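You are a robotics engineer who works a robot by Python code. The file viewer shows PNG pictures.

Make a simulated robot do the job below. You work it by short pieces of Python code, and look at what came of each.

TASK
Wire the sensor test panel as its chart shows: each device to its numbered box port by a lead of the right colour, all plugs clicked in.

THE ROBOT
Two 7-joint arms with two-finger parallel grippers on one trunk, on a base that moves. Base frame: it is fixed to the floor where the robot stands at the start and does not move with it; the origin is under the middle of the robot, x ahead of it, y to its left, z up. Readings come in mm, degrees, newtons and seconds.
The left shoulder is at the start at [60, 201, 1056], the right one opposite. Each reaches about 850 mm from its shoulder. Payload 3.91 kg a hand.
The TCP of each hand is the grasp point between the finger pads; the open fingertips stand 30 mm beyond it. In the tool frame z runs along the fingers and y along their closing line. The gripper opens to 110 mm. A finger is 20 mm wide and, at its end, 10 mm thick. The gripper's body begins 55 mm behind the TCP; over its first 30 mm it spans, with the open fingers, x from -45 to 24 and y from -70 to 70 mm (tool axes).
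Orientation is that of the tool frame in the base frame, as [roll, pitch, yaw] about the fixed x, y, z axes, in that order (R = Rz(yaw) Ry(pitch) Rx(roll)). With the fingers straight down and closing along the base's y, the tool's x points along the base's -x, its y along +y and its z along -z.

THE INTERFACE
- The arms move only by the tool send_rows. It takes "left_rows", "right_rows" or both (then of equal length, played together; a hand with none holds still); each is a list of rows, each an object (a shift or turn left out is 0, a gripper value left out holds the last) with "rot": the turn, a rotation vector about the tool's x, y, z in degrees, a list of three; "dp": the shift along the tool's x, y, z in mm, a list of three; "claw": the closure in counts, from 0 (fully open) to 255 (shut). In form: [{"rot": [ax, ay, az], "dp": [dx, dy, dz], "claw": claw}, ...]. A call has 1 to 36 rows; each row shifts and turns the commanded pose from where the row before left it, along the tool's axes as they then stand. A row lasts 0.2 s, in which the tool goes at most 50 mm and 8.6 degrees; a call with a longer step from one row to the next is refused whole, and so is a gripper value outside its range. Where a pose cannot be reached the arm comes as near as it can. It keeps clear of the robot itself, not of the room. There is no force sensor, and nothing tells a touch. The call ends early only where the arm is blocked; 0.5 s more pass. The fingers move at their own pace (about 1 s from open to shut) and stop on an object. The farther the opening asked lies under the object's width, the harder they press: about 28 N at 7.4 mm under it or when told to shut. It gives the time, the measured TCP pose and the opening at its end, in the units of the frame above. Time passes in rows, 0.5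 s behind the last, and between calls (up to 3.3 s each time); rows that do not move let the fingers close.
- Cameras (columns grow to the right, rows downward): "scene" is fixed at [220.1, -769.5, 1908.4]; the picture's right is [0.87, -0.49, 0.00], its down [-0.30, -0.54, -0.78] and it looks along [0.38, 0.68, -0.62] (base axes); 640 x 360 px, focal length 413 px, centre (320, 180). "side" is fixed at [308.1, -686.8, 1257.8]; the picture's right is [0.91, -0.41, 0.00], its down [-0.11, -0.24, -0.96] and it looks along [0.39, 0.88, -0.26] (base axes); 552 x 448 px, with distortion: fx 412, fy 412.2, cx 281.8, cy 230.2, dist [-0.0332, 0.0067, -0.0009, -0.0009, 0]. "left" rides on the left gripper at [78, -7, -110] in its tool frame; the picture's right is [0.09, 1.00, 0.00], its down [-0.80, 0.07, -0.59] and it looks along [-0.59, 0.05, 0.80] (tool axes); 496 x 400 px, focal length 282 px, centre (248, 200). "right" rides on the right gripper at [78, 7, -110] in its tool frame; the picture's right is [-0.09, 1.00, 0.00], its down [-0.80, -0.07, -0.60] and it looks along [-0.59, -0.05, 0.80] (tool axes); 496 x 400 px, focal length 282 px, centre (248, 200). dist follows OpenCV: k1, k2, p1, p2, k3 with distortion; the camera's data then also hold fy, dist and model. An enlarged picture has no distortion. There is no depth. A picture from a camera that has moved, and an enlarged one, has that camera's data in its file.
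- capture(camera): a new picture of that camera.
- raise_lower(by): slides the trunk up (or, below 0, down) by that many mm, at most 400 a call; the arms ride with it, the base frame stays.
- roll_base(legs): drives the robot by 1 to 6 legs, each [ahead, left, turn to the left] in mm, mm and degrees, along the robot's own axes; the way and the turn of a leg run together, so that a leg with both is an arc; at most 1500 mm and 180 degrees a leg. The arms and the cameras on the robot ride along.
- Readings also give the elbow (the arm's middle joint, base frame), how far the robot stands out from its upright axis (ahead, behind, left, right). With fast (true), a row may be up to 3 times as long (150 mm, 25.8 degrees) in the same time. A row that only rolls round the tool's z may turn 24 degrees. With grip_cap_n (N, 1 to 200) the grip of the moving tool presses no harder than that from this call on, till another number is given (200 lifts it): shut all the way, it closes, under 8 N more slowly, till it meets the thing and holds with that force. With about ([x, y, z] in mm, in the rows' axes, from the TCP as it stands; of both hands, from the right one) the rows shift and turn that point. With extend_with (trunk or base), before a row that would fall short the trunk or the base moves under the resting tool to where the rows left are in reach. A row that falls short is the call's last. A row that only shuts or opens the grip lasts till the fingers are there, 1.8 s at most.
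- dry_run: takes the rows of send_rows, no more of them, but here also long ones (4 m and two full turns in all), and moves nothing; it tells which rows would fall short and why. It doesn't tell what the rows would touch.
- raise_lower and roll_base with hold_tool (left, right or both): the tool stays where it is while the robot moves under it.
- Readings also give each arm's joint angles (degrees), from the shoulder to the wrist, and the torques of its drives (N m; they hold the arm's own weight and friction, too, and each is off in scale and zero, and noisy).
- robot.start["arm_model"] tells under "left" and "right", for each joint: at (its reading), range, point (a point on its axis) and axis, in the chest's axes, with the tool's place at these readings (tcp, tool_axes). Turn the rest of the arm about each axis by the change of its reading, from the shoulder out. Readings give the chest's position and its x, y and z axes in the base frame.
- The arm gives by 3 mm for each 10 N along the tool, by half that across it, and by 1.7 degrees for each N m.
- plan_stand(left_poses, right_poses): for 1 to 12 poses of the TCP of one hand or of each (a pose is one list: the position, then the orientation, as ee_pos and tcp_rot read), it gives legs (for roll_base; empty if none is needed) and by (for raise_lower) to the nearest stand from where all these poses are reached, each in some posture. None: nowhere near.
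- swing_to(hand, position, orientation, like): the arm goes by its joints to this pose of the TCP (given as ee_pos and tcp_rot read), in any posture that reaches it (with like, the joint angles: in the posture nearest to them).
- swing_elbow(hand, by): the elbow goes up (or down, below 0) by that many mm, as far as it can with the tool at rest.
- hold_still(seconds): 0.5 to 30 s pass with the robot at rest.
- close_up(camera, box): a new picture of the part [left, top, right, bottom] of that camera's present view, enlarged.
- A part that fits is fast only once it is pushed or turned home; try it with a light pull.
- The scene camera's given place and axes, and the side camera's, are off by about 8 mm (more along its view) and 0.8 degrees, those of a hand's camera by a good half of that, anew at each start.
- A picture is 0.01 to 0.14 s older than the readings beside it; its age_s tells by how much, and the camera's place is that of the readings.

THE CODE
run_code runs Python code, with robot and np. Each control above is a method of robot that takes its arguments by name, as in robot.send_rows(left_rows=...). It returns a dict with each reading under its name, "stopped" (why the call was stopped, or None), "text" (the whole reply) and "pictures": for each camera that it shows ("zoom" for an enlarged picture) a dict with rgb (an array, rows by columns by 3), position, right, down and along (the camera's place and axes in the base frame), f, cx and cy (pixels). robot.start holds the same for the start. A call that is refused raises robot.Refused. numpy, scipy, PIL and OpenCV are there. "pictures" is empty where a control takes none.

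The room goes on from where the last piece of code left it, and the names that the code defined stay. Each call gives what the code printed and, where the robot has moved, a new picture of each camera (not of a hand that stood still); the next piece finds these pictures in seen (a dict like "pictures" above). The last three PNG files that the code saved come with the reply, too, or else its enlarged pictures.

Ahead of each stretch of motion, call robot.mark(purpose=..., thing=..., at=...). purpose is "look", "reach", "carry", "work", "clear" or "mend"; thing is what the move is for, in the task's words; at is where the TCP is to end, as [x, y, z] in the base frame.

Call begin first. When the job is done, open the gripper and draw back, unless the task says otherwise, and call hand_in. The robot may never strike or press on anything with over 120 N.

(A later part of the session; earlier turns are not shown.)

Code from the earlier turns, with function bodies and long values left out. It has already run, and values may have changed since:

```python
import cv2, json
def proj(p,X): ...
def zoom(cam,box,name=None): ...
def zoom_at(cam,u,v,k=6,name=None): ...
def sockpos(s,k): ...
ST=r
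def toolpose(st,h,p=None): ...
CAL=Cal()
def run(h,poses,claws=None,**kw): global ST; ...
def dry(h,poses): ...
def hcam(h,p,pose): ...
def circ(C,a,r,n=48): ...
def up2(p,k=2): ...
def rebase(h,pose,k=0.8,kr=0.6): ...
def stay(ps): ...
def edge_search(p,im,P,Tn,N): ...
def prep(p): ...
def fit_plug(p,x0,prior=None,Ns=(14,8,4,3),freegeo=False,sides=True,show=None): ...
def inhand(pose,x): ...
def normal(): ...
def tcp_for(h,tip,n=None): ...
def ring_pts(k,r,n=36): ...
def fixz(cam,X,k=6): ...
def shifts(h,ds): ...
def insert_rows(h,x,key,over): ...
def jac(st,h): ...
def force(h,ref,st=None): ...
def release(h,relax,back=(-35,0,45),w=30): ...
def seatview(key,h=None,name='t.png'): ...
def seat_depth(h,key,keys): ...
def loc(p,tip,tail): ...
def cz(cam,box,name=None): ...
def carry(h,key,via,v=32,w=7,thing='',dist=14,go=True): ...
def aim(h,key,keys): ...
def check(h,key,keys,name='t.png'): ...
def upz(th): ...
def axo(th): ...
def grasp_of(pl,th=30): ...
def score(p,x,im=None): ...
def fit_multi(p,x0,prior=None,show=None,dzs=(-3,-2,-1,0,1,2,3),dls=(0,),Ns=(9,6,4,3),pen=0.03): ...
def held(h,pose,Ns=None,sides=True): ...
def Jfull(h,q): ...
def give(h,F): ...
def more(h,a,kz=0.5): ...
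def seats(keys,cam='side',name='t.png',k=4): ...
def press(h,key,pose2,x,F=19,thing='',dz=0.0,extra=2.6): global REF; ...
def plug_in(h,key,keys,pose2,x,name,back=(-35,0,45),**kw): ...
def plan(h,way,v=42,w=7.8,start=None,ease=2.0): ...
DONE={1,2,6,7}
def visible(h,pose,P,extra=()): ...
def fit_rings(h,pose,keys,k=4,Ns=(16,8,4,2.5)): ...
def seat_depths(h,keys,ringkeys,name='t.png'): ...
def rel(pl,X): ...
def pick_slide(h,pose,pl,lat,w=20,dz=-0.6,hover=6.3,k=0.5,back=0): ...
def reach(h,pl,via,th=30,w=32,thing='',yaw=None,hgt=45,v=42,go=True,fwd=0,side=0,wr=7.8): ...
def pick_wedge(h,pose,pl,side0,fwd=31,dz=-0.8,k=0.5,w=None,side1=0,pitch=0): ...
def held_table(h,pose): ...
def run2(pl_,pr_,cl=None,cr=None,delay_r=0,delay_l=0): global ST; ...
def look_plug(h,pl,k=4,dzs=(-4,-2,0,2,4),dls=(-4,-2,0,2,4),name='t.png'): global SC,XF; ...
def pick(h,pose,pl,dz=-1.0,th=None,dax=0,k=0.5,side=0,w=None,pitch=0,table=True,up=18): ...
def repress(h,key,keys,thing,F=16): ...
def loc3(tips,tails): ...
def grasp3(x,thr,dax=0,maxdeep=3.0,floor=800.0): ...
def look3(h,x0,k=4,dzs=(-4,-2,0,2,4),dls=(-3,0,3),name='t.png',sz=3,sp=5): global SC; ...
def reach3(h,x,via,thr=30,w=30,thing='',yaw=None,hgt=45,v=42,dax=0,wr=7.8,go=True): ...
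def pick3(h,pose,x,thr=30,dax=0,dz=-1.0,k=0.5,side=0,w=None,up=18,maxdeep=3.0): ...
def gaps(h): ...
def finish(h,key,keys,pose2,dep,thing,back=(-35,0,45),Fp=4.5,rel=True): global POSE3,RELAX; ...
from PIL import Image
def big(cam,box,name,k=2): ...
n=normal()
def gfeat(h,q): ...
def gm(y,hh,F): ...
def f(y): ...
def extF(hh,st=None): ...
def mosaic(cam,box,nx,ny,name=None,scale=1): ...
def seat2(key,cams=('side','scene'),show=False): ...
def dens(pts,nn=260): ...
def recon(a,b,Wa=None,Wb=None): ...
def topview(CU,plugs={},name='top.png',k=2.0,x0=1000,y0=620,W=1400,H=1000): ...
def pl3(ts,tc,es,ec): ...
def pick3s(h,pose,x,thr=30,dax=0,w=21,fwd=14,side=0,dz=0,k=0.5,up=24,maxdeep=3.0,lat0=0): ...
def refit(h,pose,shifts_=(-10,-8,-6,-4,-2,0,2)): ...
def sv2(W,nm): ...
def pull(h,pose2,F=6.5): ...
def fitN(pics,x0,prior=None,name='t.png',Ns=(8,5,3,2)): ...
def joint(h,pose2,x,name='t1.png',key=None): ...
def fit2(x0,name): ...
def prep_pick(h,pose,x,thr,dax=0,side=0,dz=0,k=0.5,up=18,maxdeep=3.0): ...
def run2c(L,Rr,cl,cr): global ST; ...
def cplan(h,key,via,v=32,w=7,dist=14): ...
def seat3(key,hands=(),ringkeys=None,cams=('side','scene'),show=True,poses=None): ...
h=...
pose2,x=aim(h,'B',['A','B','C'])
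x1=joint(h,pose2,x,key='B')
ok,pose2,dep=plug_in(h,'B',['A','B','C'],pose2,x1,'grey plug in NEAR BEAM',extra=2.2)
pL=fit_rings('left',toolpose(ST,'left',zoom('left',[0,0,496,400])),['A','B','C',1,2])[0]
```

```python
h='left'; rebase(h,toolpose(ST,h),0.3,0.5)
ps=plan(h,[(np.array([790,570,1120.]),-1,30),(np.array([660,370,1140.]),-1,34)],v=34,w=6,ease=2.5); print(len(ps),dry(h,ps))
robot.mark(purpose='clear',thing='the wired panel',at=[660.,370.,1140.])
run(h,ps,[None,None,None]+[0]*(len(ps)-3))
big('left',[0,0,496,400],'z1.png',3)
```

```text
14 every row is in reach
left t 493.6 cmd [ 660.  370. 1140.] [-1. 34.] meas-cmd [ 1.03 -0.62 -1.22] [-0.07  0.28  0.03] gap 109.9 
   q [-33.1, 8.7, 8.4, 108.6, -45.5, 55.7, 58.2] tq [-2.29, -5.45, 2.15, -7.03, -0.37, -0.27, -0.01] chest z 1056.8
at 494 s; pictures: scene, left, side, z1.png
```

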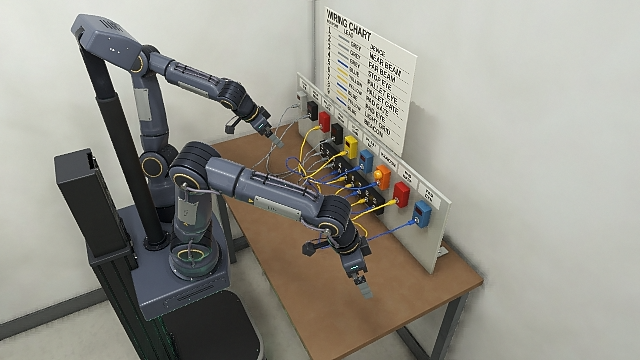

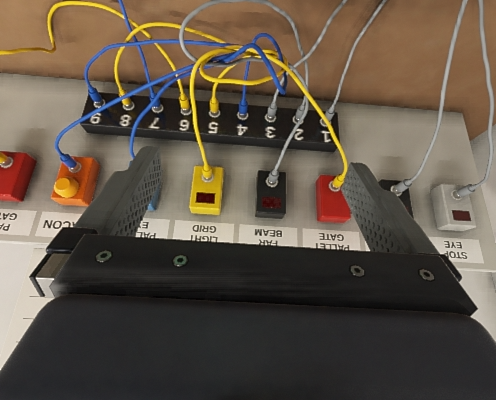

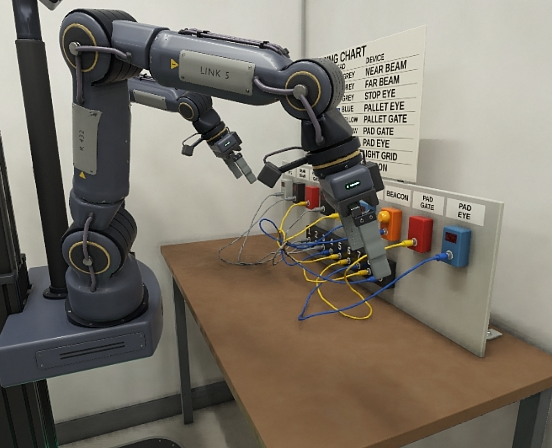

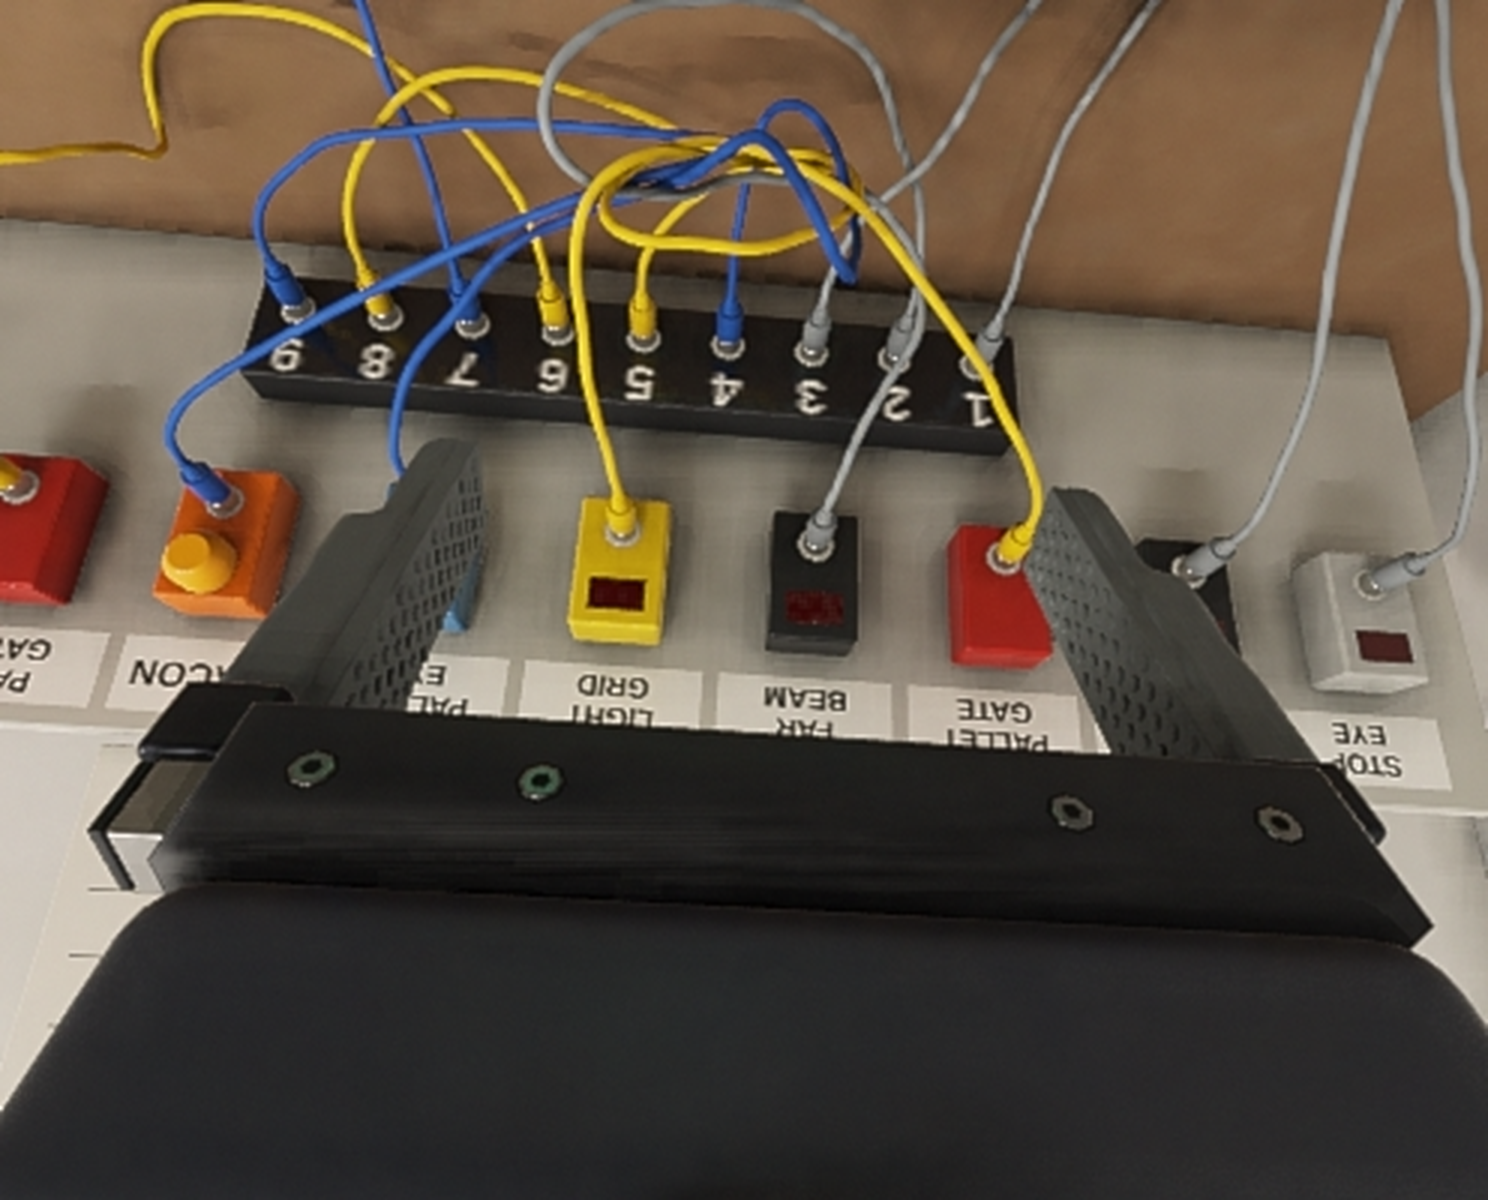

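```python
seats([1,2,3,4,5,6,7,8,9,'A','B','C','D','E','F','G','H','I'],cam='scene',name='t1.png',k=5)
pL=fit_rings('left',toolpose(ST,'left',zoom('left',[0,0,496,400])),[3,4,5,6,7,8,'E','D'],k=6,Ns=(8,4,2.5))[0]; full=hcam('left',zoom('left',[0,0,496,400]),pL); ims=[]
for key in [3,4,5,6,7,8,9,'D','E','G']:
    S=sockpos(CAL.SP,key); p=hcam('left',zoom_at('left',*proj(full,S-10*n),6),pL); q=up2(p,3); s=q['rgb'].copy(); u,v=proj(q,S-10*n).astype(int)
    for s_,r_ in ((0,9.52),(9.7,7.0)):
        for e in proj(q,circ(S-s_*n,n,r_,24)): cv2.circle(s,(int(e[0]),int(e[1])),1,(255,0,0),-1)
    s=np.pad(s,((200,200),(200,200),(0,0)))[v+20:v+380,u+50:u+350].copy(); cv2.putText(s,str(key),(5,25),0,0.8,(255,255,255),2); ims.append(s)
Image.fromarray(np.vstack([np.hstack(ims[:5]),np.hstack(ims[5:])])).save('t2.png')
big('left',[170,15,310,128],'t3.png',3)
```

```text
rings: d [-0.04  0.05  0.05 -1.18  0.08 -0.15] med res px 0.2 n {3: 23, 4: 23, 5: 23, 6: 24, 7: 24, 8: 24, 'E': 24, 'D': 24}
at 494 s; pictures: t1.png, t2.png, t3.png
```

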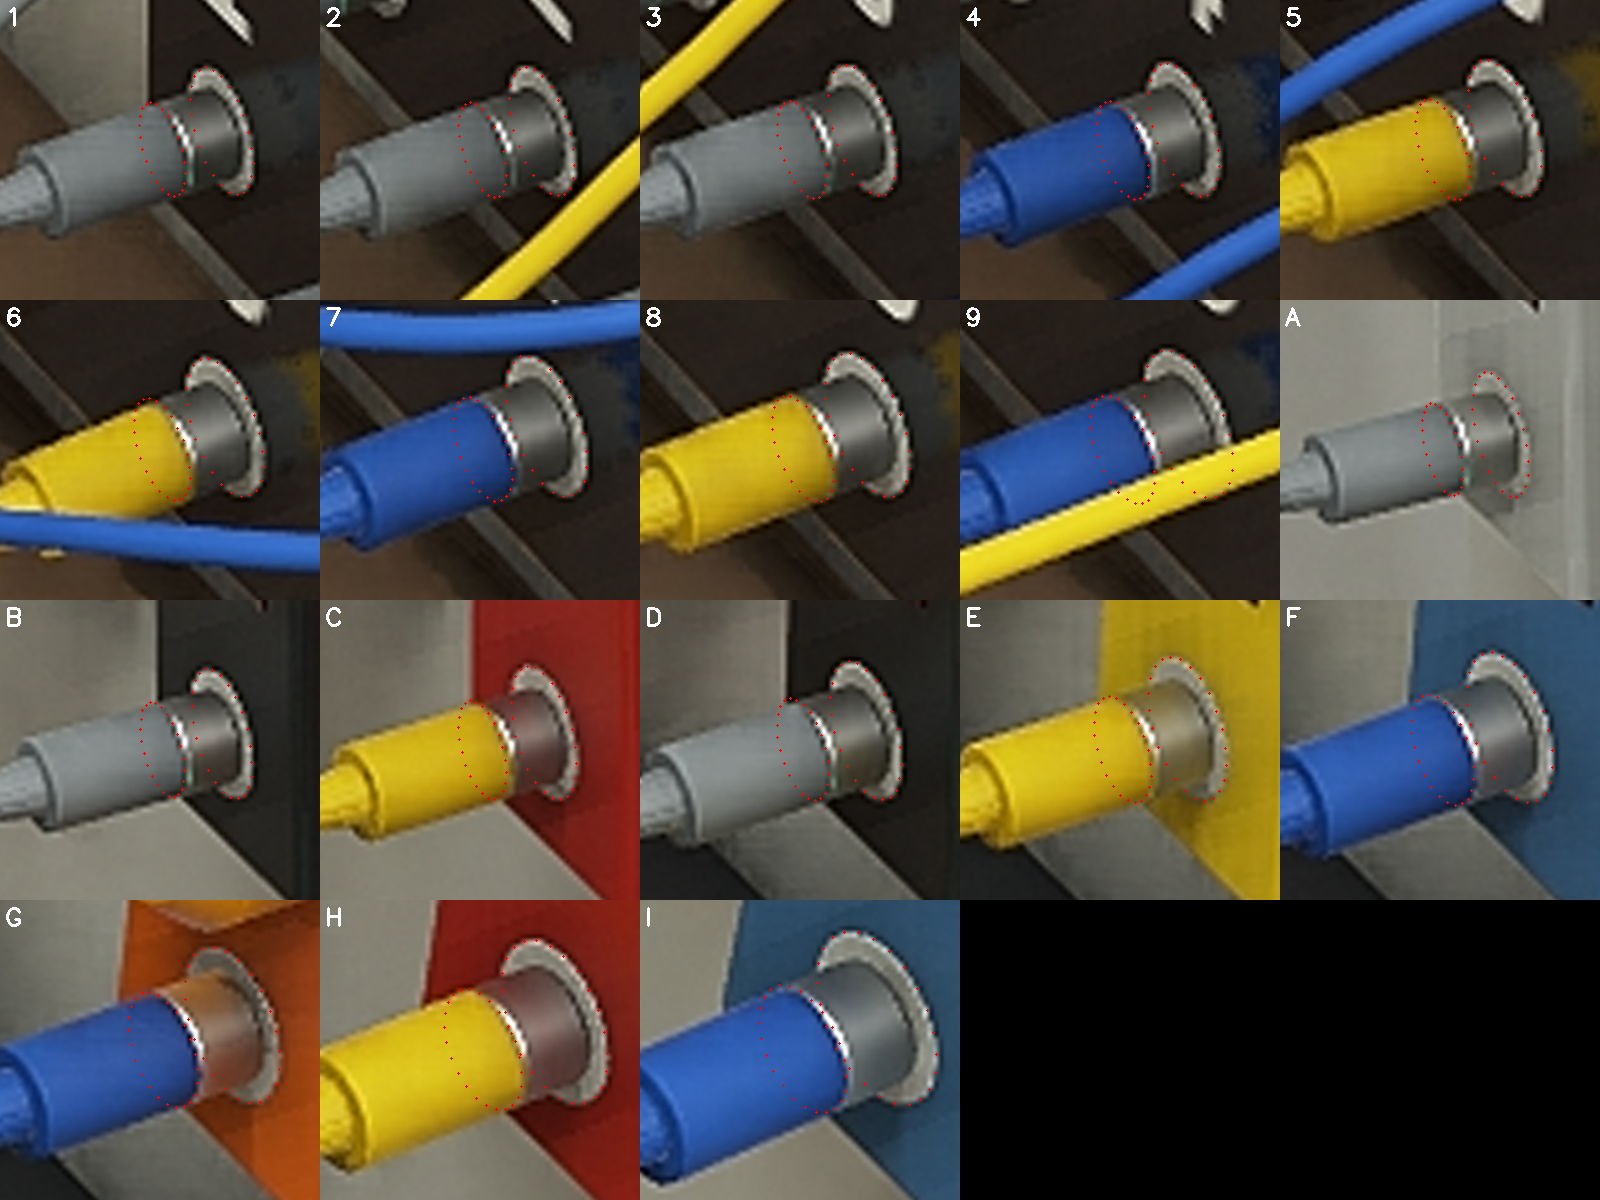

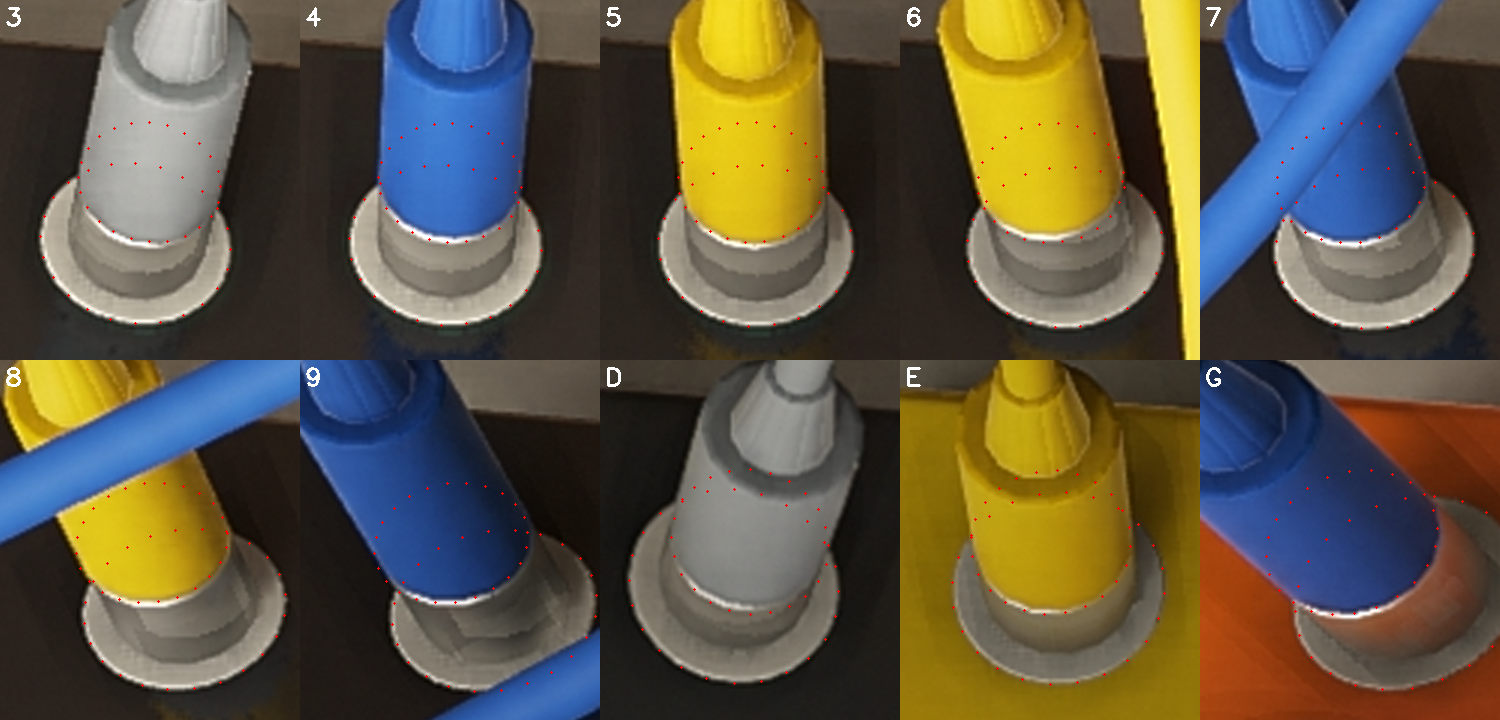

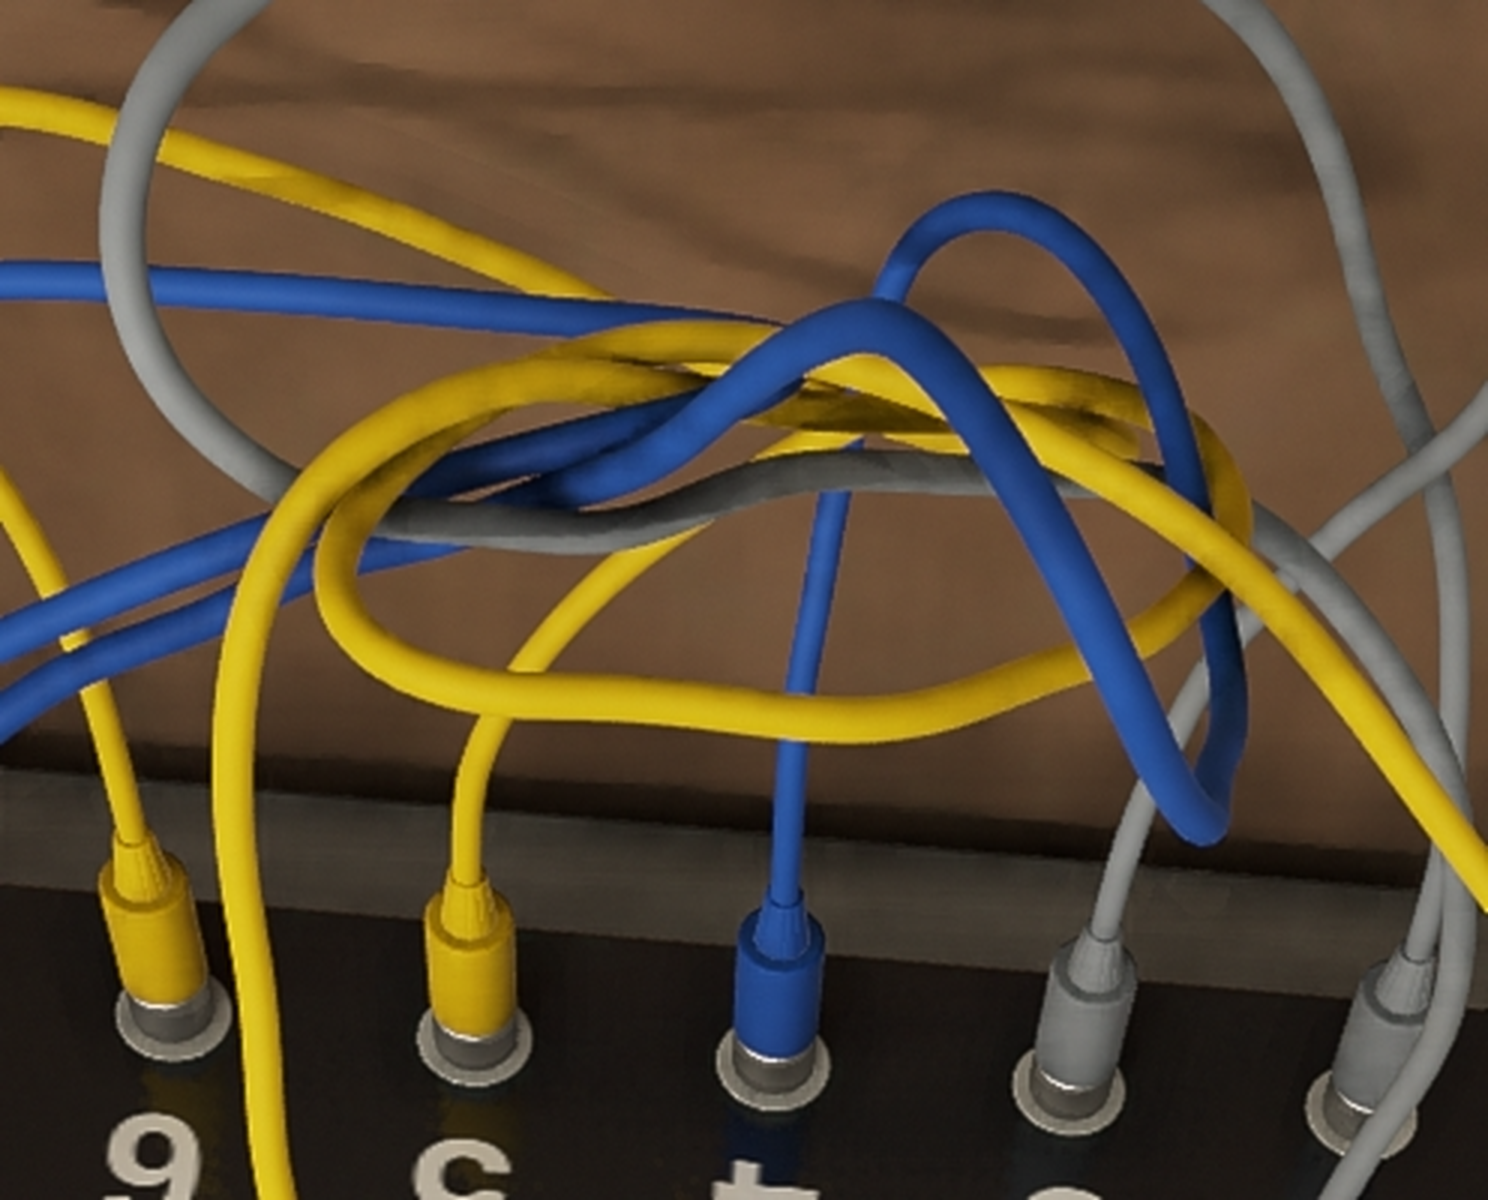

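Request:
hand_in()

```text
Handed in.
```

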